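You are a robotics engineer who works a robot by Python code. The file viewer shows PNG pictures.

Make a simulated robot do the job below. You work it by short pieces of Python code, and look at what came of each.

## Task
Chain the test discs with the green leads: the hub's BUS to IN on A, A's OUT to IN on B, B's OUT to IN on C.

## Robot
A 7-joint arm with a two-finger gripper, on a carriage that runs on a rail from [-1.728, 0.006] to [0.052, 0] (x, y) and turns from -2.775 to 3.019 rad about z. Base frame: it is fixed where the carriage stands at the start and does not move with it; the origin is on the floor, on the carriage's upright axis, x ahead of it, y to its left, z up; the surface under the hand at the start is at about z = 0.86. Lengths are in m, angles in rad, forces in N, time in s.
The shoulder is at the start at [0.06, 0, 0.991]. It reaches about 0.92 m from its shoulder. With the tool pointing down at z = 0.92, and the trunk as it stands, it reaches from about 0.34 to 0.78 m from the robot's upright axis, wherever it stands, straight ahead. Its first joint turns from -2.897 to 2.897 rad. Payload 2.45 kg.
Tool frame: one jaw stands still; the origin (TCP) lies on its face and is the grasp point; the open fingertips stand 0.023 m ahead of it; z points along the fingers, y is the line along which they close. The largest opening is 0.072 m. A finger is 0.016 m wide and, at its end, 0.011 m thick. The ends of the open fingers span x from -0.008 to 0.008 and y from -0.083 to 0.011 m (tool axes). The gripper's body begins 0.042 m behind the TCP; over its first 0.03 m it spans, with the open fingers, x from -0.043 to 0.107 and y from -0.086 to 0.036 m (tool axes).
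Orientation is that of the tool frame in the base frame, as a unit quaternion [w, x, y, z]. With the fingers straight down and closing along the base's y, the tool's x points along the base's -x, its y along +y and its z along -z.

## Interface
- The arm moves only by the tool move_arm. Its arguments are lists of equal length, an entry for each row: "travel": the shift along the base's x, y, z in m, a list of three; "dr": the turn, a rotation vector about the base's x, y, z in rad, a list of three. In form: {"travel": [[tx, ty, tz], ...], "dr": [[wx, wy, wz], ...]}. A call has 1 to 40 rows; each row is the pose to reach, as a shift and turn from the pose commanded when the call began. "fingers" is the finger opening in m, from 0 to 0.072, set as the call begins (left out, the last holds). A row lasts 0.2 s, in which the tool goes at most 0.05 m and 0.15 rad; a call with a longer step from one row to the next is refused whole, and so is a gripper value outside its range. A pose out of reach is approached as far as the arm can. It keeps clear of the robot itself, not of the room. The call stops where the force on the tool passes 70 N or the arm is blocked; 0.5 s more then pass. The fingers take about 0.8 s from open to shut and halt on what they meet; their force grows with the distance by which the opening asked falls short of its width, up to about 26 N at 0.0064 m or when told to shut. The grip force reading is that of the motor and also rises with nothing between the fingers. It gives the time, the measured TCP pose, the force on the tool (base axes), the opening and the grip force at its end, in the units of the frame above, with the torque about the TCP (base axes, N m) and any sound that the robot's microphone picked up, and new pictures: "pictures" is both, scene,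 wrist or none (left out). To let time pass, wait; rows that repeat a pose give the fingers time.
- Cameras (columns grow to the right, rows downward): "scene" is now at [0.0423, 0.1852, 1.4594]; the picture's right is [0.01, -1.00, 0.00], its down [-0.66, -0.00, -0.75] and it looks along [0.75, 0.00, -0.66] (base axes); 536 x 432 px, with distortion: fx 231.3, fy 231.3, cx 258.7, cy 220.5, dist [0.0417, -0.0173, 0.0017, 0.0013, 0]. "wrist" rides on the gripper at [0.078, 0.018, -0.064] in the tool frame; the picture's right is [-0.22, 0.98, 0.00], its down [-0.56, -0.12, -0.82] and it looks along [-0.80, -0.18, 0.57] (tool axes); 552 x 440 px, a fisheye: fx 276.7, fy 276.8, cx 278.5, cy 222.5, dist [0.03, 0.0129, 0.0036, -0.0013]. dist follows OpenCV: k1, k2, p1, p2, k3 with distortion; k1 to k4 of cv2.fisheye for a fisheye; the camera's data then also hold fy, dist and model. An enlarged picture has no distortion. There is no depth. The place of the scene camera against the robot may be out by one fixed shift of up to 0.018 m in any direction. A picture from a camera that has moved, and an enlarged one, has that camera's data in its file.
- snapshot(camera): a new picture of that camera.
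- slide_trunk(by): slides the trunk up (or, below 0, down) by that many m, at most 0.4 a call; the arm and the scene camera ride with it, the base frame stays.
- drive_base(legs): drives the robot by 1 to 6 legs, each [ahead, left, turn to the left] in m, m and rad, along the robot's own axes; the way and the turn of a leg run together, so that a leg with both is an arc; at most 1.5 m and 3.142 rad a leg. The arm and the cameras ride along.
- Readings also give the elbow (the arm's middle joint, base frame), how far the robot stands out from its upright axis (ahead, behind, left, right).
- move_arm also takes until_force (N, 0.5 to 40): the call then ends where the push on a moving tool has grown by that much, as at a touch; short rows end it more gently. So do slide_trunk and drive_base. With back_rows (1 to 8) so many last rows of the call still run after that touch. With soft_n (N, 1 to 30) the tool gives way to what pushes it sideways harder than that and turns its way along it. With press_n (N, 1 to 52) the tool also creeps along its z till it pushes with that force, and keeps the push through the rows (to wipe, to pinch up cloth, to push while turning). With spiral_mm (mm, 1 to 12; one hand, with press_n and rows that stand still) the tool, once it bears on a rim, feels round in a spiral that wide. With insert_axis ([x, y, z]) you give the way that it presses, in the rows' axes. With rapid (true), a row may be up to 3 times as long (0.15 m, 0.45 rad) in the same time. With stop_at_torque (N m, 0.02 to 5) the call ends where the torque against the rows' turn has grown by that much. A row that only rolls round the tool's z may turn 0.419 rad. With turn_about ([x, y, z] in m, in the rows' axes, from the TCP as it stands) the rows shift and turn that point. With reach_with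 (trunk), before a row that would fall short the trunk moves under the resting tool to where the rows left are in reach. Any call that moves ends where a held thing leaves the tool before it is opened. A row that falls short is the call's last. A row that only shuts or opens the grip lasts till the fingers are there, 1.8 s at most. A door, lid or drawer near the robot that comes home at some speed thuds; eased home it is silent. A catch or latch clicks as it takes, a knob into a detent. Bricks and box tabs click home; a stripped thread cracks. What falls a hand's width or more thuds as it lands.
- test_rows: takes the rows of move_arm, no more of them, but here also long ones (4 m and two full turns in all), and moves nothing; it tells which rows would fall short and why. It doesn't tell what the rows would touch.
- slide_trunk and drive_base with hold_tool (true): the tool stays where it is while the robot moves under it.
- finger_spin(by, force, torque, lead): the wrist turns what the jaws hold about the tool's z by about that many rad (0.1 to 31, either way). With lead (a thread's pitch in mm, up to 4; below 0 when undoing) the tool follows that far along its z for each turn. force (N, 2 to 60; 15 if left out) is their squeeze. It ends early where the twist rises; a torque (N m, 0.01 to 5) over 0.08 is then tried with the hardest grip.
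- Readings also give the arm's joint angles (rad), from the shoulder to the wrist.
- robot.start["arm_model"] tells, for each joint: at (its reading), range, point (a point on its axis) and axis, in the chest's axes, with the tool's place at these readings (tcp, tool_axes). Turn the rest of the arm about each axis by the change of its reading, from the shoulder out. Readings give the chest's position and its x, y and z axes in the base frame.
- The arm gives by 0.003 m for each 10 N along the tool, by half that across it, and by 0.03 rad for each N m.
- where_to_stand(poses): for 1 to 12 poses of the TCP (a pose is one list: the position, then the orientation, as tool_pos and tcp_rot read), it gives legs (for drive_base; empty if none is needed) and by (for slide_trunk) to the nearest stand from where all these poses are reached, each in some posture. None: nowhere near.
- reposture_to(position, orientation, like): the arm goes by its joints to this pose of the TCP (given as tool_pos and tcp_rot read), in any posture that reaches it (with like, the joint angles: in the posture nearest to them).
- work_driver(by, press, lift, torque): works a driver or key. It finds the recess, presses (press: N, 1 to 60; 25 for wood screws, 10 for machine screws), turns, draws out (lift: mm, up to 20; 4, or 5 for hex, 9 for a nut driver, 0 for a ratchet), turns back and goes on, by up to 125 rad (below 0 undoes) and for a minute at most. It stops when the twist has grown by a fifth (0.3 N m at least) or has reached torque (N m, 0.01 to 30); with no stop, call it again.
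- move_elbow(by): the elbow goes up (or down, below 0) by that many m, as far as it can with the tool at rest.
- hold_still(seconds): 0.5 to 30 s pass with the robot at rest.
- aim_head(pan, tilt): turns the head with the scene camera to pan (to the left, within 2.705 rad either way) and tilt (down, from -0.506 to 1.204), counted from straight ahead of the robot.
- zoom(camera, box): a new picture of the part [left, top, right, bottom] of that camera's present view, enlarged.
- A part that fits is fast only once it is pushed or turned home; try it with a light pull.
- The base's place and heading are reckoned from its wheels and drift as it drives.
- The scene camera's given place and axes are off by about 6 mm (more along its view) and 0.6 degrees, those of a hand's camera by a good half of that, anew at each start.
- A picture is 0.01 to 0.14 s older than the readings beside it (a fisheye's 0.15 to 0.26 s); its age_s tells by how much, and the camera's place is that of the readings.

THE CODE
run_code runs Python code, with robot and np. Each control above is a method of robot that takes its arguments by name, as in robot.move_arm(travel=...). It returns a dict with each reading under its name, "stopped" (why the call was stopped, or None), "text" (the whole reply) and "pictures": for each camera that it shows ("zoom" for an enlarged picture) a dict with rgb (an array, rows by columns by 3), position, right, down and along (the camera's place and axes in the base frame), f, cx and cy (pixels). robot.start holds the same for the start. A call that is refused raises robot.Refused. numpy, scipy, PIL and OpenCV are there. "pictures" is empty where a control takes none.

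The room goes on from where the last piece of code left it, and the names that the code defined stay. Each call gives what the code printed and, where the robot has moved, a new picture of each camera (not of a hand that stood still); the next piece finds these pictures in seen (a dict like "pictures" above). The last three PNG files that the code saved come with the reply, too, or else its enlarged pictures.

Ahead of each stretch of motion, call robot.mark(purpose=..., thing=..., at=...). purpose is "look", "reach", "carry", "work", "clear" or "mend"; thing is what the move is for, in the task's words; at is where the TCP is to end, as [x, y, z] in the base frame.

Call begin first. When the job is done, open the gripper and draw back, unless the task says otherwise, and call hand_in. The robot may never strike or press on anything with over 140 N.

Request:
begin()

```text
The code runs in /workdir/runs/start0.
time_s: 0.0
tool_pos: [0.4533, -0.0236, 1.1533]
tcp_rot: [0.0, 0.0, 1.0, 0.001]
ft_force: [-0.2, 0.8, -0.2]
torque: [0.03, 0.0, 0.01]
opening: 0.0719
finger_force: 0.0
joint angles: [0.152, 0.087, 0.101, 1.778, -0.452, 1.518, -0.49]
elbow: [0.1339, -0.0041, 1.3906]
trunk travel left (down, up): [-0.474, 0.116]
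robot x, y, heading: [-0.0014, -0.0009, -0.001]
stands out: [0.514, 1.938, 0.228, 0.218]
chest position: [-0.0001, 0.0001, 0.9908]
chest axes: [[1.0, 0.0, 0.0], [0.0, 1.0, 0.0], [0.0, 0.0, 1.0]]
head pan, tilt: [0.005, 0.716]
at 0 s; pictures: scene, wrist
```

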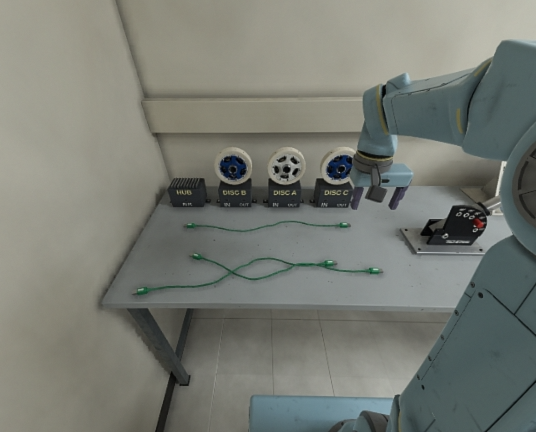

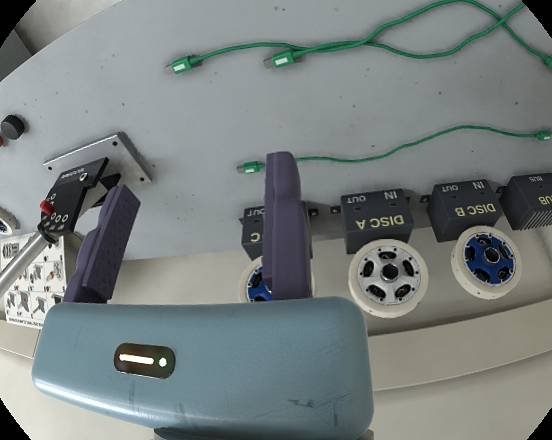

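```python
from PIL import Image
import json
print({k:v for k,v in robot.start.items() if k not in('pictures',)})
def sv(p,name):
    Image.fromarray(p['rgb']).save(name)
for k,p in robot.start['pictures'].items():
    print(k,{a:b for a,b in p.items() if a!='rgb'})
z1=robot.zoom(camera='scene',box=[160,135,270,223])['pictures']['zoom']; sv(z1,'a1.png')
z2=robot.zoom(camera='scene',box=[255,135,365,223])['pictures']['zoom']; sv(z2,'a2.png')
z3=robot.zoom(camera='scene',box=[120,130,400,330])['pictures']['zoom']; sv(z3,'a3.png')
print({a:b for a,b in z1.items() if a!='rgb'},z1['rgb'].shape)
```

```text
{'stopped': None, 'text': 'time_s: 0.0\ntool_pos: [0.4533, -0.0236, 1.1533]\ntcp_rot: [0.0, 0.0, 1.0, 0.001]\nft_force: [-0.2, 0.8, -0.2]\ntorque: [0.03, 0.0, 0.01]\nopening: 0.0719\nfinger_force: 0.0\njoint angles: [0.152, 0.087, 0.101, 1.778, -0.452, 1.518, -0.49]\nelbow: [0.1339, -0.0041, 1.3906]\ntrunk travel left (down, up): [-0.474, 0.116]\nrobot x, y, heading: [-0.0014, -0.0009, -0.001]\nstands out: [0.514, 1.938, 0.228, 0.218]\nchest position: [-0.0001, 0.0001, 0.9908]\nchest axes: [[1.0, 0.0, 0.0], [0.0, 1.0, 0.0], [0.0, 0.0, 1.0]]\nhead pan, tilt: [0.005, 0.716]', 'time_s': 0.0, 'tool_pos': [0.4533, -0.0236, 1.1533], 'tcp_rot': [0.0, 0.0, 1.0, 0.001], 'ft_force': [-0.2, 0.8, -0.2], 'torque': [0.03, 0.0, 0.01], 'opening': 0.0719, 'finger_force': 0.0, 'joint angles': [0.152, 0.087, 0.101, 1.778, -0.452, 1.518, -0.49], 'elbow': [0.1339, -0.0041, 1.3906], 'trunk travel left (down, up)': [-0.474, 0.116], 'robot x, y, heading': [-0.0014, -0.0009, -0.001], 'stands out': [0.514, 1.938, 0.228, 0.218], 'chest position': [-0.0001, 0.0001, 0.9908], 'chest axes': [[1.0, 0.0, 0.0], [0.0, 1.0, 0.0], [0.0, 0.0, 1.0]], 'head pan, tilt': [0.005, 0.716], 'arm_model': {'at': [0.15149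, 0.08674, 0.10193, 1.77814, -0.45117, 1.51809, -0.49044], 'range': [[-2.86234, 2.86234], [-1.46608, 2.05949], [-2.56563, 2.56563], [0.03491, 2.56563], [-2.86234, 2.86234], [-2.86234, 2.86234], [-3.00197, 3.00197]], 'point': [[0.06, 0.0, -0.1684], [0.06, 0.0, 0.0], [0.0704, -0.0016, 0.1213], [0.1329, -0.0072, 0.4011], [0.2431, -0.0128, 0.4077], [0.4538, -0.0227, 0.3439], [0.4538, -0.0227, 0.2739]], 'axis': [[0.0, 0.0, -1.0], [0.151, 0.9885, 0.0], [0.0857, -0.0131, 0.9962], [0.05, 0.9987, 0.0088], [0.9561, -0.0453, -0.2895], [0.4082, 0.7642, -0.4993], [0.0003, 0.001, -1.0]], 'slides': [False, False, False, False, False, False, False], 'tcp': [0.4539, -0.0226, 0.1623], 'tool_axes': [[-1.0, 0.0003, -0.0003], [0.0003, 1.0, 0.001], [0.0003, 0.001, -1.0]]}}
scene {'position': array([0.0423, 0.1852, 1.4594]), 'right': array([ 0.0054, -1.    ,  0.    ]), 'down': array([-0.6564, -0.0035, -0.7544]), 'along': array([ 0.7544,  0.0041, -0.6564]), 'f': 231.3, 'cx': 258.7, 'cy': 220.5, 'fy': 231.3, 'dist': array([ 0.0417, -0.0173,  0.0017,  0.0013,  0.    ]), 'model': 'radial', 'age_s': 0.029}
wrist {'position': array([ 0.3745, -0.0047,  1.2186]), 'right': array([0.2186, 0.9758, 0.0012]), 'down': array([ 0.5612, -0.1267,  0.8179]), 'along': array([ 0.7982, -0.1781, -0.5754]), 'f': 276.7, 'cx': 278.5, 'cy': 222.5, 'fy': 276.8, 'dist': array([ 0.03  ,  0.0129,  0.0036, -0.0013]), 'model': 'fisheye', 'age_s': 0.213}
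{'position': array([0.0423, 0.1852, 1.4594]), 'right': array([ 0.0054, -1.    ,  0.    ]), 'down': array([-0.6564, -0.0035, -0.7544]), 'along': array([ 0.7544,  0.0041, -0.6564]), 'f': 1132.6, 'cx': 480.5, 'cy': 419.3, 'age_s': 0.029} (434, 536, 3)
at 0 s; pictures: a1.png, a2.png, a3.png
```

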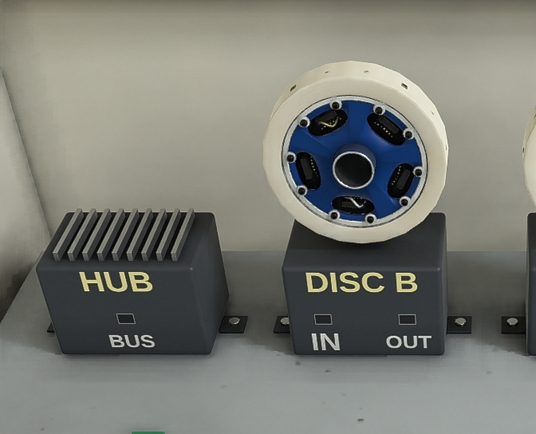

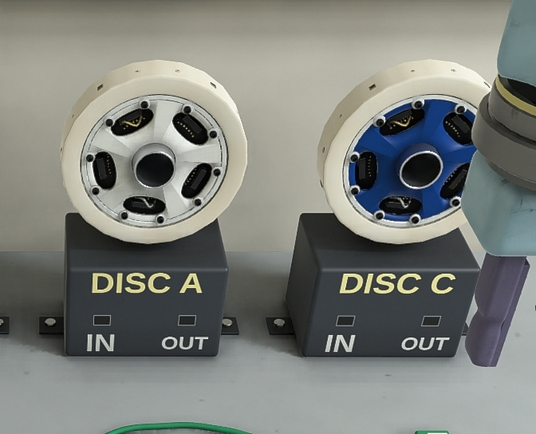

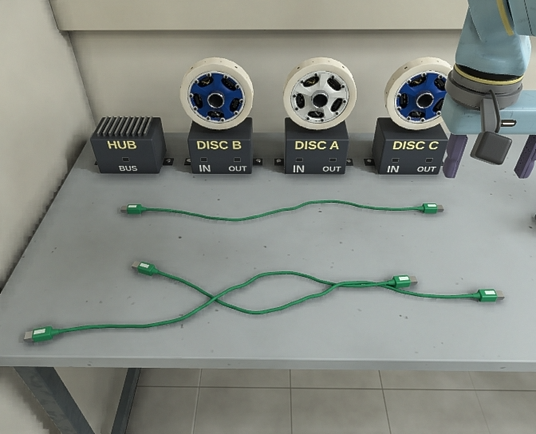

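```python
def Z(cam,box,name=None):
    p=robot.zoom(camera=cam,box=list(box))['pictures']['zoom']
    if name: sv(p,name)
    return p
def montage(ps,name,cols=2):
    ims=[p['rgb'] if isinstance(p,dict) else p for p in ps]
    h=max(i.shape[0] for i in ims); w=max(i.shape[1] for i in ims)
    rows=(len(ims)+cols-1)//cols
    M=np.zeros((rows*h,cols*w,3),np.uint8)
    for k,i in enumerate(ims):
        M[(k//cols)*h:(k//cols)*h+i.shape[0],(k%cols)*w:(k%cols)*w+i.shape[1]]=i
    Image.fromarray(M).save(name)
def zc(cam,u,v,w=40):
    h=w*0.8
    return Z(cam,[u-w/2,v-h/2,u+w/2,v+h/2])
S=[zc('scene',u,v,36) for u,v in [(190,226),(344,225),(197,257),(329,264),(142,291),(375,271)]]
montage(S,'a1.png',3)
X=[zc('scene',u,v,60) for u,v in [(232,271),(305,264)]]
montage(X,'a2.png',2)
W=[zc('wrist',u,v,60) for u,v in [(183,65),(282,60),(250,168),(378,200)]]
montage(W,'a3.png',2)
print([p['rgb'].shape for p in S+X+W])
```

```text
[(434, 536, 3), (434, 536, 3), (434, 536, 3), (434, 536, 3), (434, 536, 3), (434, 536, 3), (434, 536, 3), (434, 536, 3), (552, 552, 3), (552, 552, 3), (552, 552, 3), (552, 552, 3)]
at 0 s; pictures: a1.png, a2.png, a3.png
```

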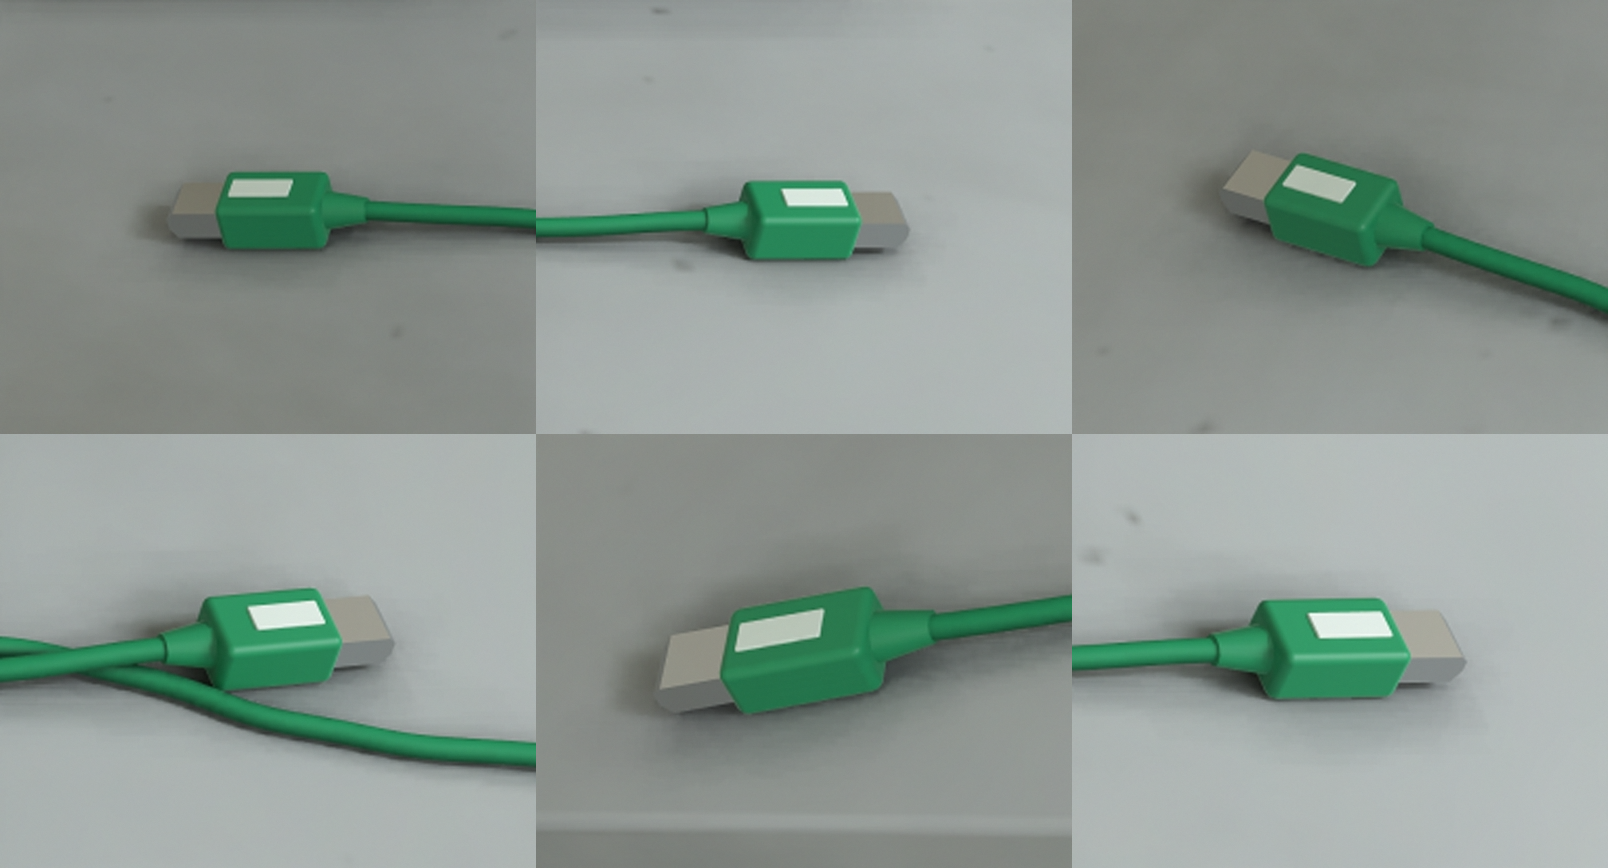

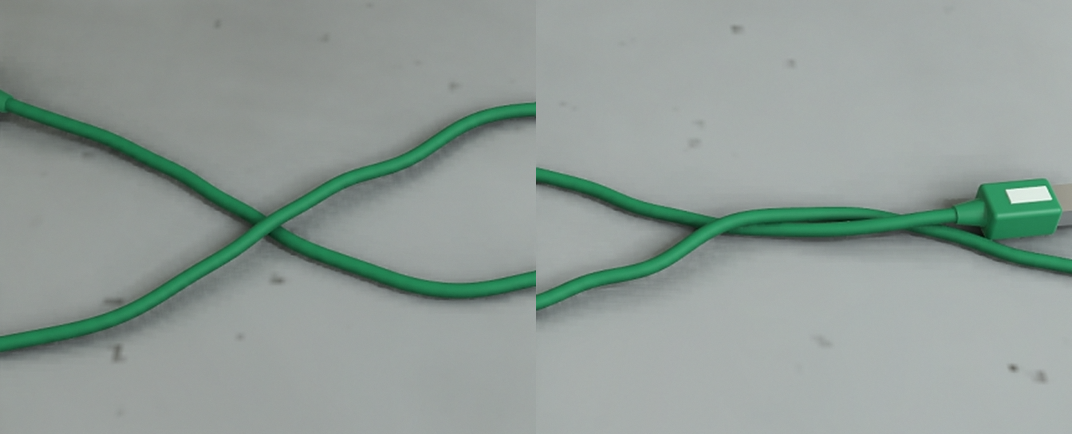

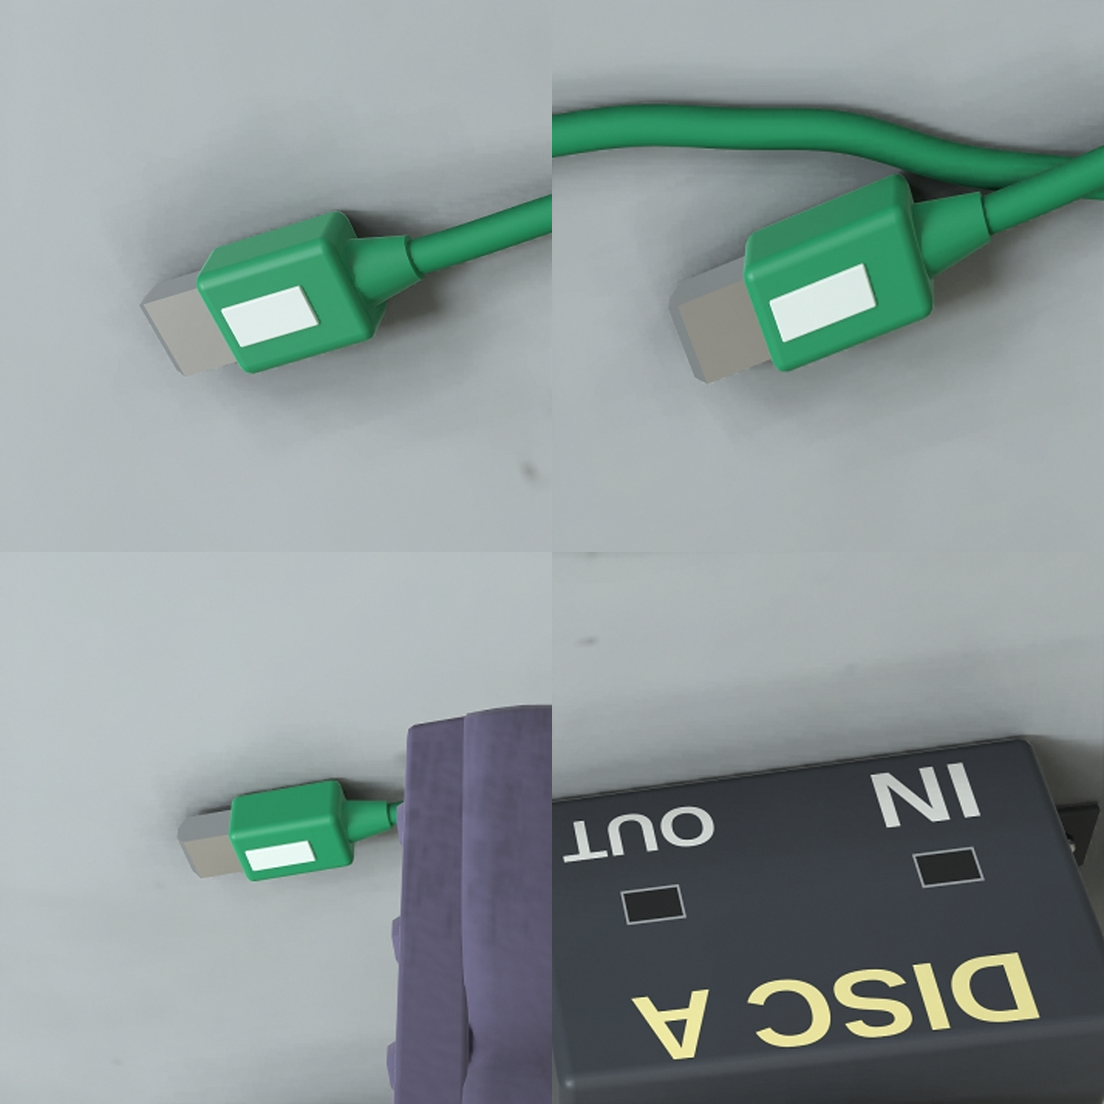

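```python
import cv2
from scipy.spatial.transform import Rotation as Rot
np.set_printoptions(precision=4,suppress=True,linewidth=160)
def ray(p,u,v):
    f=p['f']; fy=p.get('fy',f)
    K=np.array([[f,0,p['cx']],[0,fy,p['cy']],[0,0,1.]])
    pt=np.array([[[u,v]]],float)
    if p.get('model')=='fisheye':
        x,y=cv2.fisheye.undistortPoints(pt,K,np.array(p['dist'],float))[0,0]
    elif p.get('dist') is not None:
        x,y=cv2.undistortPoints(pt,K,np.array(p['dist'],float))[0,0]
    else:
        x,y=(u-p['cx'])/f,(v-p['cy'])/fy
    d=np.array(p['along'])+x*np.array(p['right'])+y*np.array(p['down'])
    return np.array(p['position']),d/np.linalg.norm(d)
def proj(p,X):
    X=np.atleast_2d(X)-np.array(p['position'])
    c=np.stack([X@p['right'],X@p['down'],X@p['along']],1)
    f=p['f']; fy=p.get('fy',f)
    K=np.array([[f,0,p['cx']],[0,fy,p['cy']],[0,0,1.]])
    if p.get('model')=='fisheye':
        o=cv2.fisheye.projectPoints(c[None].astype(float),np.zeros(3),np.zeros(3),K,np.array(p['dist'],float))[0][0]
    elif p.get('dist') is not None:
        o=cv2.projectPoints(c.astype(float),np.zeros(3),np.zeros(3),K,np.array(p['dist'],float))[0][:,0]
    else:
        o=np.stack([c[:,0]/c[:,2]*f+p['cx'],c[:,1]/c[:,2]*fy+p['cy']],1)
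    return o.squeeze()
def onplane(p,u,v,val,ax=2):
    o,d=ray(p,u,v); return o+d*(val-o[ax])/d[ax]
def tri(*obs):
    A=np.zeros((3,3));b=np.zeros(3);rs=[]
    for p,u,v in obs:
        o,d=ray(p,u,v); M=np.eye(3)-np.outer(d,d); A+=M;b+=M@o; rs.append((o,M))
    X=np.linalg.solve(A,b)
    return X,[round(float(np.linalg.norm(M@(X-o))),4) for o,M in rs]
print({a:b for a,b in W[0].items() if a!='rgb'})
print(tri((S[5],1350-1072,625-434),(W[0],269,316)))
print(tri((S[3],286,615-434),(W[1],823-552,302)))
print(tri((S[1],814-536,197),(W[2],280,856-552)))
SS=[zc('scene',u,v,36) for u,v in [(187,197),(235,197),(285,197),(334,197)]]
montage(SS,'a1.png',2)
WW=[zc('wrist',u,v,60) for u,v in [(521,185),(462,195),(378,205),(262,215)]]
montage(WW,'a2.png',2)
```

```text
{'position': array([ 0.3745, -0.0047,  1.2186]), 'right': array([0.2186, 0.9758, 0.0012]), 'down': array([ 0.5612, -0.1267,  0.8179]), 'along': array([ 0.7982, -0.1781, -0.5754]), 'f': 1826.0, 'cx': 1025.6, 'cy': 1499.5, 'age_s': 0.213}
(array([ 0.475 , -0.1559,  0.8928]), [0.0037, 0.0037])
(array([ 0.5005, -0.0302,  0.8959]), [0.0016, 0.0016])
(array([ 0.648 , -0.1101,  0.9196]), [0.0005, 0.0005])
at 0 s; pictures: a1.png, a2.png
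```

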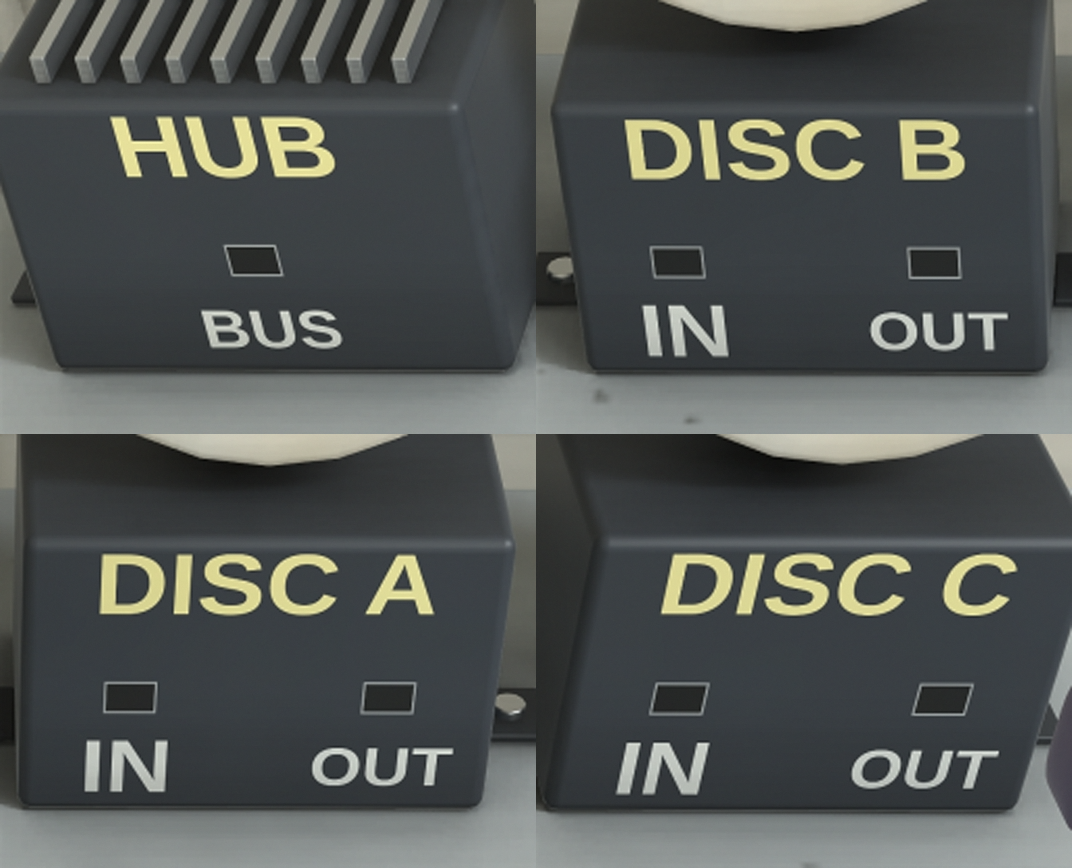

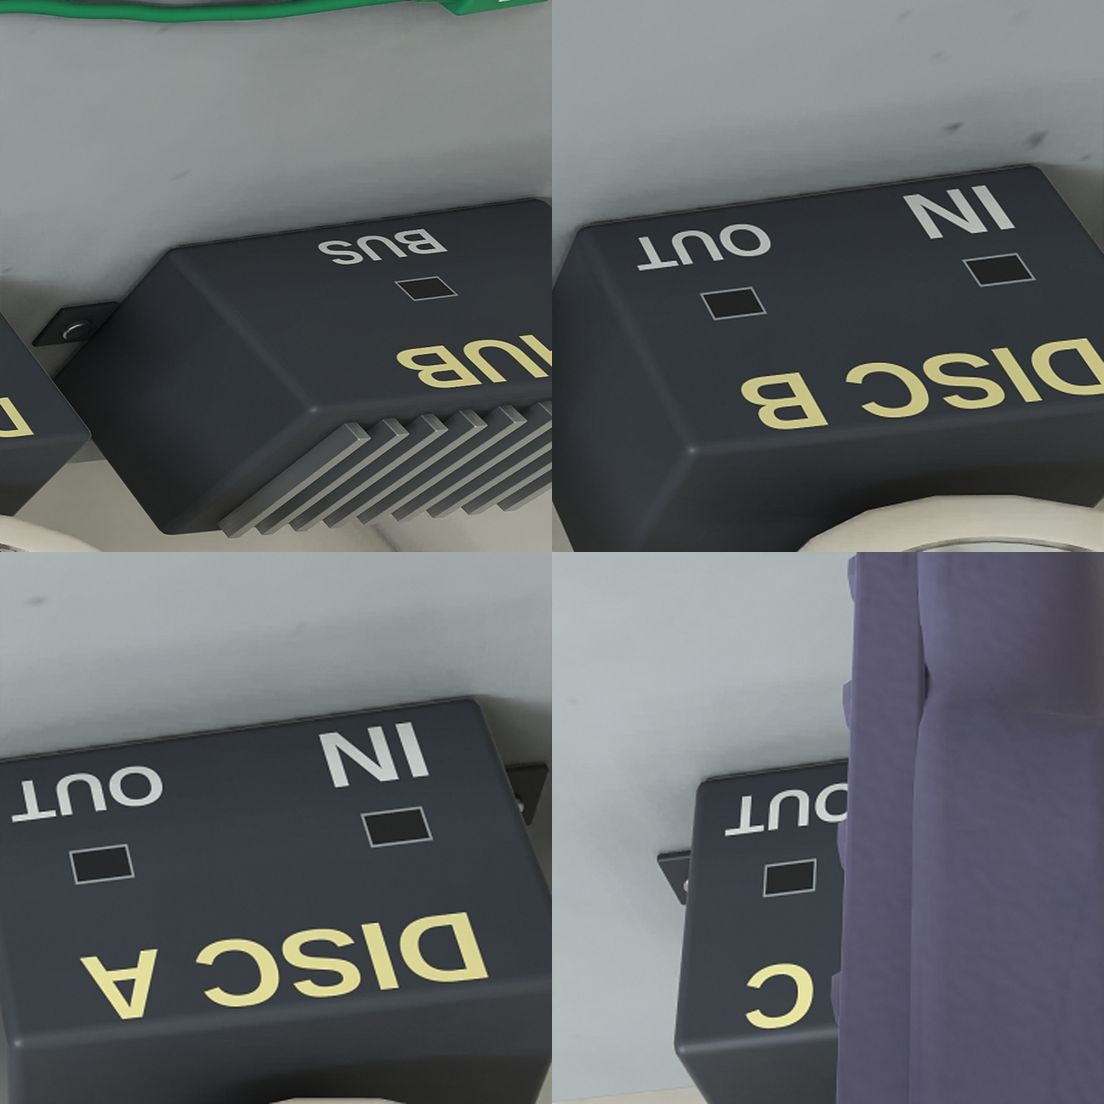

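```python
so={'BUS':[(SS[0],253.5,260.5),(WW[0],426,289)],
'B_IN':[(SS[1],677.5-536,262.5),(WW[1],998-552,270)],
'B_OUT':[(SS[1],934-536,263),(WW[1],733.5-552,303.5)],
'A_IN':[(SS[2],130.5,697.5-434),(WW[2],396.5,827-552)],
'A_OUT':[(SS[2],388,698-434),(WW[2],101.5,864-552)],
'C_OUT':[(SS[3],942.5-536,699.5-434),(WW[3],790-552,877.5-552)]}
for k,o in so.items():
    print(k,tri(*o),[onplane(*q,0.90) for q in o])
print('labels')
for q in [(S[5],1350-1072,625-434),(W[0],269,316),(S[3],286,615-434),(W[1],823-552,302),(S[1],814-536,197),(W[2],280,856-552),(S[0],261,188),(S[2],1319-1072,184),(S[4],779-536,630-434)]:
    print(onplane(*q,0.876))
print('bottom edges')
for q in [(SS[0],60,372),(SS[0],510,373),(SS[2],25,808-434),(SS[2],480,810-434),(WW[2],470,695-552),(WW[2],0,755-552),(WW[0],535,197),(WW[0],175,245)]:
    print(onplane(*q,0.86))
```

```text
BUS (array([0.802 , 0.4828, 0.9067]), [0.0006, 0.0006]) [array([0.8122, 0.4867, 0.9   ]), array([0.8103, 0.4925, 0.9   ])]
B_IN (array([0.7989, 0.319 , 0.9084]), [0.0011, 0.0011]) [array([0.8124, 0.3213, 0.9   ]), array([0.8084, 0.3267, 0.9   ])]
B_OUT (array([0.7963, 0.2494, 0.9101]), [0.0014, 0.0014]) [array([0.8125, 0.2508, 0.9   ]), array([0.8077, 0.2568, 0.9   ])]
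A_IN (array([0.7909, 0.1212, 0.9137]), [0.0017, 0.0017]) [array([0.8127, 0.1194, 0.9   ]), array([0.8066, 0.1262, 0.9   ])]
A_OUT (array([0.7868, 0.0531, 0.9165]), [0.002, 0.002]) [array([0.8128, 0.0488, 0.9   ]), array([0.8058, 0.0559, 0.9   ])]
C_OUT (array([ 0.7404, -0.1236,  0.95  ]), [0.0024, 0.0024]) [array([ 0.8132, -0.1548,  0.9   ]), array([ 0.8038, -0.1451,  0.9   ])]
labels
[ 0.4875 -0.1702  0.876 ]
[ 0.481  -0.1597  0.876 ]
[ 0.5155 -0.039   0.876 ]
[ 0.5093 -0.0305  0.876 ]
[ 0.6965 -0.1342  0.876 ]
[ 0.6885 -0.1252  0.876 ]
[0.6909 0.449  0.876 ]
[0.5409 0.3945 0.876 ]
[0.4129 0.5231 0.876 ]
bottom edges
[0.8138 0.5498 0.86  ]
[0.814 0.423 0.86 ]
[0.8147 0.1472 0.86  ]
[0.8144 0.0187 0.86  ]
[0.8088 0.1539 0.86  ]
[0.806  0.0365 0.86  ]
[0.8126 0.5553 0.86  ]
[0.8107 0.4308 0.86  ]
at 0 s; pictures: none, as the robot has not moved
```

```python
def q2R(q): return Rot.from_quat([q[1],q[2],q[3],q[0]]).as_matrix()
def R2q(R):
    x,y,z,w=Rot.from_matrix(R).as_quat(); return [float(w),float(x),float(y),float(z)]
UP=np.array([0,0,1.])
def toolR(yaw,th,flip=False):
    d=np.array([np.cos(yaw),np.sin(yaw),0])
    z=np.sin(th)*d-np.cos(th)*UP
    x=-np.cos(th)*d-np.sin(th)*UP
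    if flip: x=-x
    return np.stack([x,np.cross(z,x),z],1)
D=np.radians
def pose(c,yaw,th,flip):
    R=toolR(yaw,th,flip); p=np.array(c)-R@np.array([0,-0.009,0.016]); return [float(a) for a in p]+R2q(R)
for th in (25,35,40,45,50,55):
    for fl in (False,True):
        try:
            r=robot.where_to_stand(poses=[pose([0.796,0.492,0.90],0,D(th),fl)])
            print(th,fl,r['text'][:300].replace('\n',' | '))
        except robot.Refused as e: print(th,fl,e)
A=[zc('scene',233,170,60),zc('scene',380,185,90),zc('wrist',485,250,130),zc('wrist',385,260,130)]
montage(A,'a1.png',2)
B=[zc('wrist',345,42,110),zc('wrist',490,25,50)]
montage(B,'a2.png',2)
```

```text
25 False legs: None | by: None
25 True legs: None | by: None
35 False legs: None | by: None
35 True legs: None | by: None
40 False legs: None | by: None
40 True legs: None | by: None
45 False legs: None | by: None
45 True legs: None | by: None
50 False legs: None | by: None
50 True legs: None | by: None
55 False legs: None | by: None
55 True legs: None | by: None
Traceback (most recent call last):
  File "code5", line 23, in <module>
    B=[zc('wrist',345,42,110),zc('wrist',490,25,50)]
       ~~^^^^^^^^^^^^^^^^^^^^
  File "code2", line 16, in zc
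    return Z(cam,[u-w/2,v-h/2,u+w/2,v+h/2])
  File "code2", line 3, in Z
    p=robot.zoom(camera=cam,box=list(box))['pictures']['zoom']
      ~~~~~~~~~~^^^^^^^^^^^^^^^^^^^^^^^^^^
Refused: -2.0 is not a number from 0 to 440
at 0 s; pictures: scene, wrist, a1.png
```

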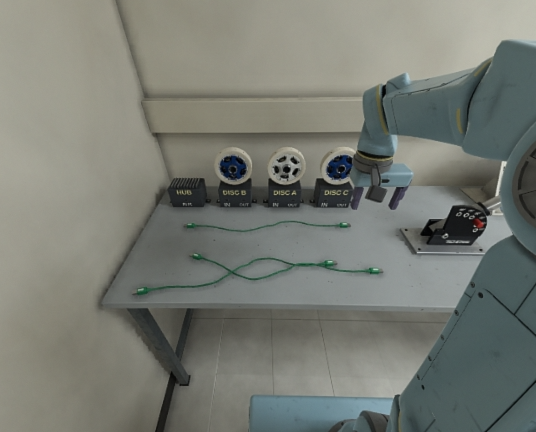

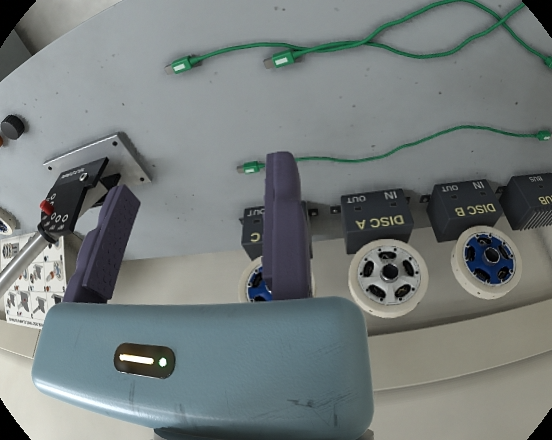

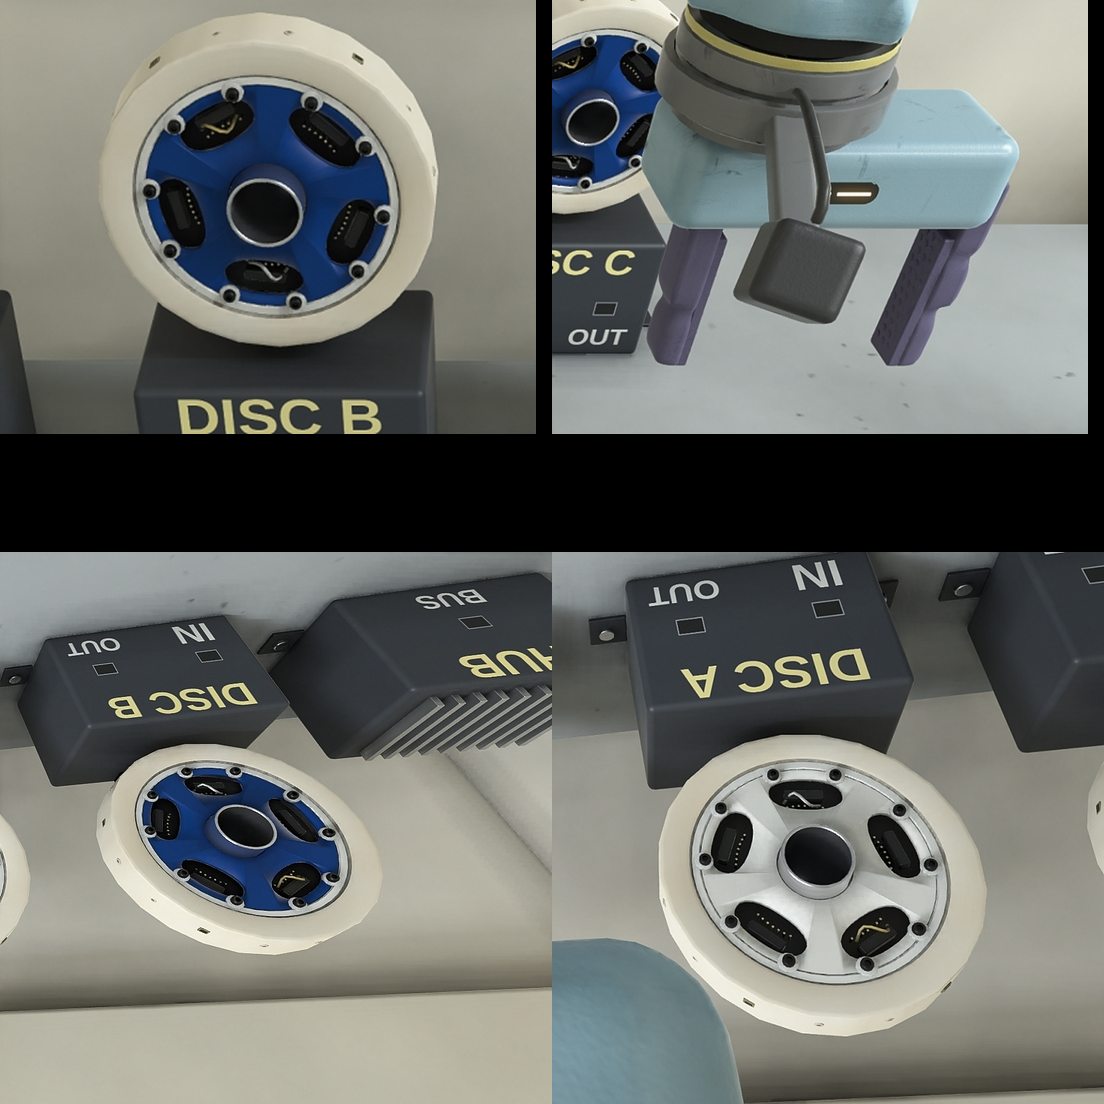

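```python
from scipy.optimize import least_squares
AM=robot.start['arm_model']
qa=np.array(AM['at']); PT=np.array(AM['point']); AX=np.array(AM['axis']); AX/=np.linalg.norm(AX,axis=1)[:,None]; RG=np.array(AM['range'])
T0=np.array(AM['tcp']); R0=np.array(AM['tool_axes']).T
def fk(q,base=(0,0,0,0.9908),pts=False):
    R=Rot.from_rotvec([0,0,base[2]]).as_matrix(); t=np.array([base[0],base[1],base[3]]); P=[]
    for i in range(7):
        P.append(R@PT[i]+t)
        Ri=Rot.from_rotvec(AX[i]*(q[i]-qa[i])).as_matrix()
        t=t+R@(PT[i]-Ri@PT[i]); R=R@Ri
    if pts: return np.array(P)
    return R@T0+t,R@R0
def ik(p,R,q0,base=(0,0,0,0.9908),w=0.002):
    def f(q):
        a,b=fk(q,base)
        return np.r_[a-p,0.2*Rot.from_matrix(b@R.T).as_rotvec(),w*(q-q0)]
    s=least_squares(f,np.clip(q0,RG[:,0]+1e-3,RG[:,1]-1e-3),bounds=(RG[:,0],RG[:,1]))
    return s.x,np.linalg.norm(s.fun[:6])
for base in [(0,0,0,0.9908),(0.05,0,0,0.9908),(0.05,0,0.5,0.9908)]:
  for th in (35,45,50,60,70):
    for fl in (False,True):
        P=pose([0.796,0.492,0.90],0,D(th),fl)
        q0=qa.copy(); q0[6]+=3*fl
        q,e=ik(np.array(P[:3]),q2R(P[3:]),q0,base)
        print(base,th,fl,q.round(2),round(e,4))
for y in (0.126,0.327,0.40,0.45,0.492):
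  for th in (25,50,70,85):
    r=robot.where_to_stand(poses=[pose([0.796,y,0.90],0,D(th),th>30)])
    print(y,th,r['text'][:300].replace('\n',' | '))
```

```text
(0, 0, 0, 0.9908) 35 False [-0.68  1.4  -0.09  0.21 -0.62  1.05  0.5 ] 0.0531
(0, 0, 0, 0.9908) 35 True [-0.84  1.6  -2.06  0.54  1.56  1.3   3.  ] 0.058
(0, 0, 0, 0.9908) 45 False [-0.71  1.43 -0.17  0.21 -0.68  0.96  0.64] 0.0369
(0, 0, 0, 0.9908) 45 True [-0.91  1.63 -2.    0.66  1.56  1.13  3.  ] 0.0503
(0, 0, 0, 0.9908) 50 False [-0.72  1.44 -0.21  0.21 -0.72  0.91  0.72] 0.0296
(0, 0, 0, 0.9908) 50 True [-0.95  1.64 -1.95  0.72  1.56  1.01  3.  ] 0.0481
(0, 0, 0, 0.9908) 60 False [-0.75  1.48 -0.32  0.21 -0.81  0.83  0.92] 0.0174
(0, 0, 0, 0.9908) 60 True [-0.61  1.53  1.21  0.22  1.29 -1.05  1.45] 0.0076
(0, 0, 0, 0.9908) 70 False [-0.78  1.52 -0.45  0.21 -0.94  0.78  1.16] 0.0089
(0, 0, 0, 0.9908) 70 True [-0.6   1.5   0.87  0.36  1.28 -1.01  1.75] 0.0005
(0.05, 0, 0, 0.9908) 35 False [-0.73  1.39 -0.11  0.21 -0.65  1.19  0.49] 0.0231
(0.05, 0, 0, 0.9908) 35 True [-0.91  1.64 -2.2   0.64  1.56  1.48  3.  ] 0.0322
(0.05, 0, 0, 0.9908) 45 False [-0.76  1.41 -0.19  0.22 -0.72  1.1   0.63] 0.0069
(0.05, 0, 0, 0.9908) 45 True [-1.    1.69 -2.14  0.8   1.56  1.3   3.  ] 0.029
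(0.05, 0, 0, 0.9908) 50 False [-0.78  1.39 -0.24  0.31 -0.76  1.01  0.76] 0.0003
(0.05, 0, 0, 0.9908) 50 True [-1.04  1.71 -2.08  0.87  1.56  1.17  3.  ] 0.0292
(0.05, 0, 0, 0.9908) 60 False [-0.9   1.31 -0.46  0.63 -0.79  0.7   1.15] 0.0001
(0.05, 0, 0, 0.9908) 60 True [-0.59  1.25  0.49  0.77  1.72 -1.01  1.9 ] 0.0002
(0.05, 0, 0, 0.9908) 70 False [-0.66  1.29  0.38  0.75  1.56 -1.02 -1.03] 0.0002
(0.05, 0, 0, 0.9908) 70 True [-0.68  1.23  0.25  0.87  1.58 -0.95  2.19] 0.0002
(0.05, 0, 0.5, 0.9908) 35 False [-0.19  1.38 -0.14  0.22 -0.62  1.22  0.44] 0.0132
(0.05, 0, 0.5, 0.9908) 35 True [-0.38  1.64 -2.21  0.64  1.55  1.5   3.  ] 0.0205
(0.05, 0, 0.5, 0.9908) 45 False [-0.25  1.31 -0.24  0.44 -0.64  0.97  0.68] 0.0001
(0.05, 0, 0.5, 0.9908) 45 True [-0.47  1.7  -2.15  0.81  1.55  1.31  3.  ] 0.0176
(0.05, 0, 0.5, 0.9908) 50 False [-0.31  1.27 -0.35  0.61 -0.62  0.79  0.85] 0.0001
(0.05, 0, 0.5, 0.9908) 50 True [-0.52  1.72 -2.09  0.9   1.56  1.19  3.  ] 0.0181
(0.05, 0, 0.5, 0.9908) 60 False [-0.46  1.29 -0.7   0.79 -0.46  0.53  1.1 ] 0.0001
(0.05, 0, 0.5, 0.9908) 60 True [-0.63  1.7  -1.88  1.03  1.56  0.85  3.  ] 0.0207
(0.05, 0, 0.5, 0.9908) 70 False [-0.6   1.43 -1.13  0.88 -0.09  0.35  1.17] 0.0001
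(0.05, 0, 0.5, 0.9908) 70 True [-0.22  1.17  0.04  0.98  1.6  -0.82  2.28] 0.0002
0.126 25 legs: [[0.0498, -0.0002, 0.0]] | by: 0.0
0.126 50 legs: [[0.0498, -0.0002, 0.0]] | by: 0.0
0.126 70 legs: [] | by: 0.0
0.126 85 legs: [] | by: 0.0
0.327 25 legs: [[0.0498, -0.0002, 0.0]] | by: 0.0
0.327 50 legs: [[0.0498, -0.0002, 0.0]] | by: 0.0
0.327 70 legs: [[0.0498, -0.0002, 0.0]] | by: 0.0
0.327 85 legs: [[0.0498, -0.0002, 0.0]] | by: 0.0
0.4 25 legs: None | by: None
0.4 50 legs: [[0.0498, -0.0002, 0.0]] | by: 0.0
0.4 70 legs: [[0.0498, -0.0002, 0.0]] | by: 0.0
0.4 85 legs: [[0.0498, -0.0002, 0.0]] | by: 0.0
0.45 25 legs: None | by: None
0.45 50 legs: [[0.0498, -0.0002, 0.0]] | by: 0.0
0.45 70 legs: [[0.0498, -0.0002, 0.0]] | by: 0.0
0.45 85 legs: [[0.0498, -0.0002, 0.0]] | by: 0.0
0.492 25 legs: None | by: None
0.492 50 legs: None | by: None
0.492 70 legs: [[0.0498, -0.0002, 0.0]] | by: 0.0
0.492 85 legs: [[0.0498, -0.0002, 0.0]] | by: 0.0
at 0 s; pictures: scene, wrist
```

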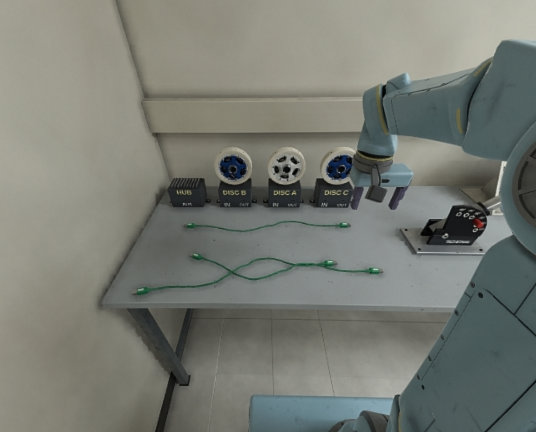

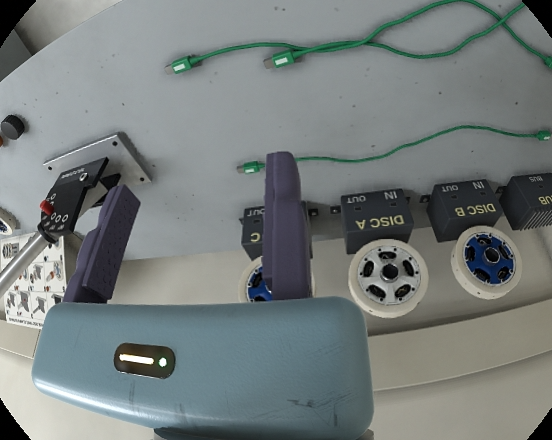

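```python
print('hub of disc B',tri((A[0],264,213),(A[2],246,828-552)))
print('bolt',tri((A[0],231,295),(A[2],235,771-552)), tri((A[0],296,302),(A[2],188,772-552)),tri((A[0],232,94),(A[2],300,902-552)))
print('top corner', tri((SS[1],1030-536,107),(WW[1],692-552,450)))
print('B_IN',tri(*so['B_IN']))
base=(0.05,0,0.5,0.9908)
T=[('P1',[0.688,0.45,0.868],90),('BUS',[0.796,0.492,0.9],0),('P2',[0.689,-0.122,0.868],-90),('AIN',[0.793,0.126,0.9],0),
('P4',[0.509,-0.028,0.868],-82),('AOUT',[0.793,0.056,0.9],0),('P5',[0.41,0.525,0.868],102),('BIN',[0.795,0.327,0.9],0),
('P3',[0.537,0.398,0.868],68),('BOUT',[0.795,0.257,0.9],0),('P6',[0.481,-0.157,0.868],-90),('CIN',[0.791,-0.075,0.9],0)]
for name,q0,cfg in [('neg flip',np.array([0,0.8,0,1.3,1.8,-1.2,1.5]),(50,True)),('neg behind',np.array([0,0.8,0,1.3,1.8,-1.2,-1.5]),(25,False)),('pos behind',np.array([0,0.8,0,1.3,-0.4,1.2,-0.5]),(25,False)),('pos flip',np.array([0,0.8,0,1.3,-0.4,1.2,2]),(50,True))]:
    print(name)
    for n,c,yw in T:
        P=pose(c,D(yw),D(cfg[0]),cfg[1])
        q,e=ik(np.array(P[:3]),q2R(P[3:]),q0,base,w=np.array([1,1,30,1,1,1,1])*3e-4)
        print('  ',n,q.round(2),round(e,4),fk(q,base,True)[3])
```

```text
hub of disc B (array([0.8105, 0.2861, 1.0382]), [0.0013, 0.0013])
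bolt (array([0.818 , 0.3043, 0.9942]), [0.0018, 0.0018]) (array([0.8164, 0.2763, 0.992 ]), [0.0017, 0.0017]) (array([0.8205, 0.2968, 1.0849]), [0.0024, 0.0024])
top corner (array([0.8004, 0.2228, 0.9564]), [0.0022, 0.0022])
B_IN (array([0.7989, 0.319 , 0.9084]), [0.0011, 0.0011])
neg flip
   P1 [0.07 1.05 0.   1.17 0.86 1.02 0.97] 0.0 [0.4406 0.1821 1.1598]
   BUS [-0.2   1.19  0.    0.75  2.45 -0.79  1.48] 0.0 [0.4022 0.2797 1.107 ]
   P2 [ 0.5   0.89 -0.    1.55  2.41 -1.24  2.65] 0.0 [0.4414 0.0293 1.2177]
   AIN [ 0.34  0.78  0.01  1.68  0.68 -0.26  2.71] 0.0 [0.4102 0.0783 1.2538]
   P4 [ 0.07  0.63 -0.23  2.26  2.19 -0.93  3.  ] 0.0004 [0.3527 0.1323 1.2958]
   AOUT [ 0.49  0.76  0.03  1.71  0.27 -0.24  3.  ] 0.0 [0.411  0.0333 1.2575]
   P5 [-0.29  0.75  0.    1.89  1.45  0.81  0.46] 0.0 [0.3177 0.2449 1.2615]
   BIN [ 0.01  0.91  0.    1.38  1.8  -0.43  1.88] 0.0 [0.4056 0.1907 1.2104]
   P3 [-0.03  0.69  0.    2.06  1.98  0.7   0.25] 0.0 [0.351  0.1738 1.2798]
   BOUT [ 0.12  0.85  0.    1.52  1.47 -0.34  2.11] 0.0 [0.4078 0.1523 1.2313]
   P6 [ 0.3   0.64 -0.36  2.31  1.95 -0.77  3.  ] 0.001 [0.3699 0.069  1.2961]
   CIN [ 0.71  0.78 -0.    1.67  2.32  0.27  0.54] 0.0 [ 0.4088 -0.0351  1.2524]
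neg behind
   P1 [ 0.39  1.7   2.02  1.08  1.99 -1.82 -3.  ] 0.0042 [0.5015 0.1064 0.9565]
   BUS [-0.12  1.37  0.36  0.21  2.86 -1.34 -2.01] 0.0319 [0.4236 0.2763 1.0348]
   P2 [ 0.61  0.85  0.    1.44  2.85 -1.04 -1.03] 0.0 [ 0.4301 -0.0082  1.2309]
   AIN [ 0.45  0.85  0.22  1.34  2.86 -0.66 -2.48] 0.0002 [0.4319 0.0533 1.2301]
   P4 [ 0.43  0.52 -0.    2.19  2.44 -0.68 -0.69] 0.0 [0.3357 0.0446 1.325 ]
   AOUT [ 0.59  0.84  0.27  1.38  2.86 -0.63 -2.6 ] 0.0002 [0.4285 0.0081 1.235 ]
   P5 [ 0.25  1.01  1.08  1.78  2.3  -0.71 -3.  ] 0.001 [0.4357 0.1499 1.1925]
   BIN [ 0.13  1.04  0.24  0.93  2.86 -0.99 -2.13] 0.0002 [0.4432 0.1707 1.1644]
   P3 [ 0.3   0.74  0.63  1.88  2.54 -0.34 -3.  ] 0.0006 [0.3901 0.1096 1.2685]
   BOUT [ 0.23  0.95  0.21  1.13  2.86 -0.83 -2.24] 0.0002 [0.439  0.1308 1.1975]
   P6 [ 0.76  0.51 -0.    2.2   2.32 -0.6  -0.79] 0.0 [ 0.3268 -0.0302  1.3263]
   CIN [ 0.88  0.87  0.4   1.36  2.86 -0.65 -2.82] 0.0003 [ 0.4168 -0.0802  1.2268]
pos behind
   P1 [-0.03  1.02  0.    1.06  0.2   1.05 -1.6 ] 0.0 [0.4185 0.2136 1.1706]
   BUS [-0.16  1.37 -0.    0.21 -0.65  1.32  0.34] 0.0319 [0.4236 0.2764 1.0345]
   P2 [ 0.61  0.85 -0.    1.44 -0.85  1.04  1.55] 0.0 [ 0.4301 -0.0079  1.2309]
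   AIN [ 0.33  0.84 -0.    1.34 -0.3   0.62  0.12] 0.0 [0.4259 0.0855 1.2328]
   P4 [ 0.43  0.52 -0.    2.19 -1.05  0.68  2.1 ] 0.0 [0.3357 0.0448 1.325 ]
   AOUT [ 0.44  0.82 -0.    1.38 -0.2   0.59 -0.05] 0.0 [0.4255 0.0481 1.2391]
   P5 [-0.42  0.69  0.    1.78  0.6   0.57 -1.65] 0.0 [0.2788 0.2582 1.2782]
   BIN [ 0.03  1.03 -0.    0.93 -0.51  0.94  0.37] 0.0 [0.4309 0.1945 1.167 ]
   P3 [-0.14  0.65  0.    1.88  0.68  0.37 -1.34] 0.0 [0.3239 0.1937 1.2909]
   BOUT [ 0.13  0.94 -0.    1.13 -0.45  0.79  0.33] 0.0 [0.4289 0.156  1.1997]
   P6 [ 0.76  0.51 -0.    2.2  -1.13  0.6   2.04] 0.0 [ 0.3268 -0.03    1.3263]
   CIN [ 0.66  0.83  0.    1.36 -0.02  0.61 -0.41] 0.0 [ 0.4247 -0.0217  1.2358]
pos flip
   P1 [0.07 1.05 0.   1.17 0.86 1.02 0.97] 0.0 [0.4406 0.182  1.1598]
   BUS [-0.56  1.64 -1.88  0.9   1.44  1.06  3.  ] 0.019 [0.3328 0.3649 0.9737]
   P2 [ 0.5   0.89 -0.    1.55  2.41 -1.24  2.65] 0.0 [0.4414 0.0293 1.2177]
   AIN [ 0.34  0.78 -0.    1.68  0.67 -0.25  2.72] 0.0 [0.4101 0.0793 1.2538]
   P4 [ 0.07  0.63 -0.23  2.26  2.19 -0.93  3.  ] 0.0004 [0.3527 0.1324 1.2958]
   AOUT [ 0.49  0.76  0.03  1.71  0.27 -0.24  3.  ] 0.0 [0.411  0.0333 1.2575]
   P5 [-0.29  0.75  0.    1.89  1.45  0.81  0.46] 0.0 [0.3175 0.2451 1.2615]
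   BIN [-0.39  1.04 -0.74  1.38  0.8   0.17  3.  ] 0.001 [0.3528 0.294  1.1734]
   P3 [ 0.43  0.79  0.62  2.06 -0.45 -0.36  3.  ] 0.0005 [0.4105 0.0727 1.2545]
   BOUT [ 0.11  0.85 -0.    1.52  1.47 -0.34  2.11] 0.0 [0.4077 0.1526 1.2313]
   P6 [ 0.3   0.64 -0.36  2.31  1.95 -0.77  3.  ] 0.001 [0.3699 0.069  1.2961]
   CIN [ 0.89  0.8   0.28  1.67 -0.05 -0.18  3.  ] 0.0002 [ 0.3992 -0.0825  1.2476]
at 0 s; pictures: none, as the robot has not moved
```

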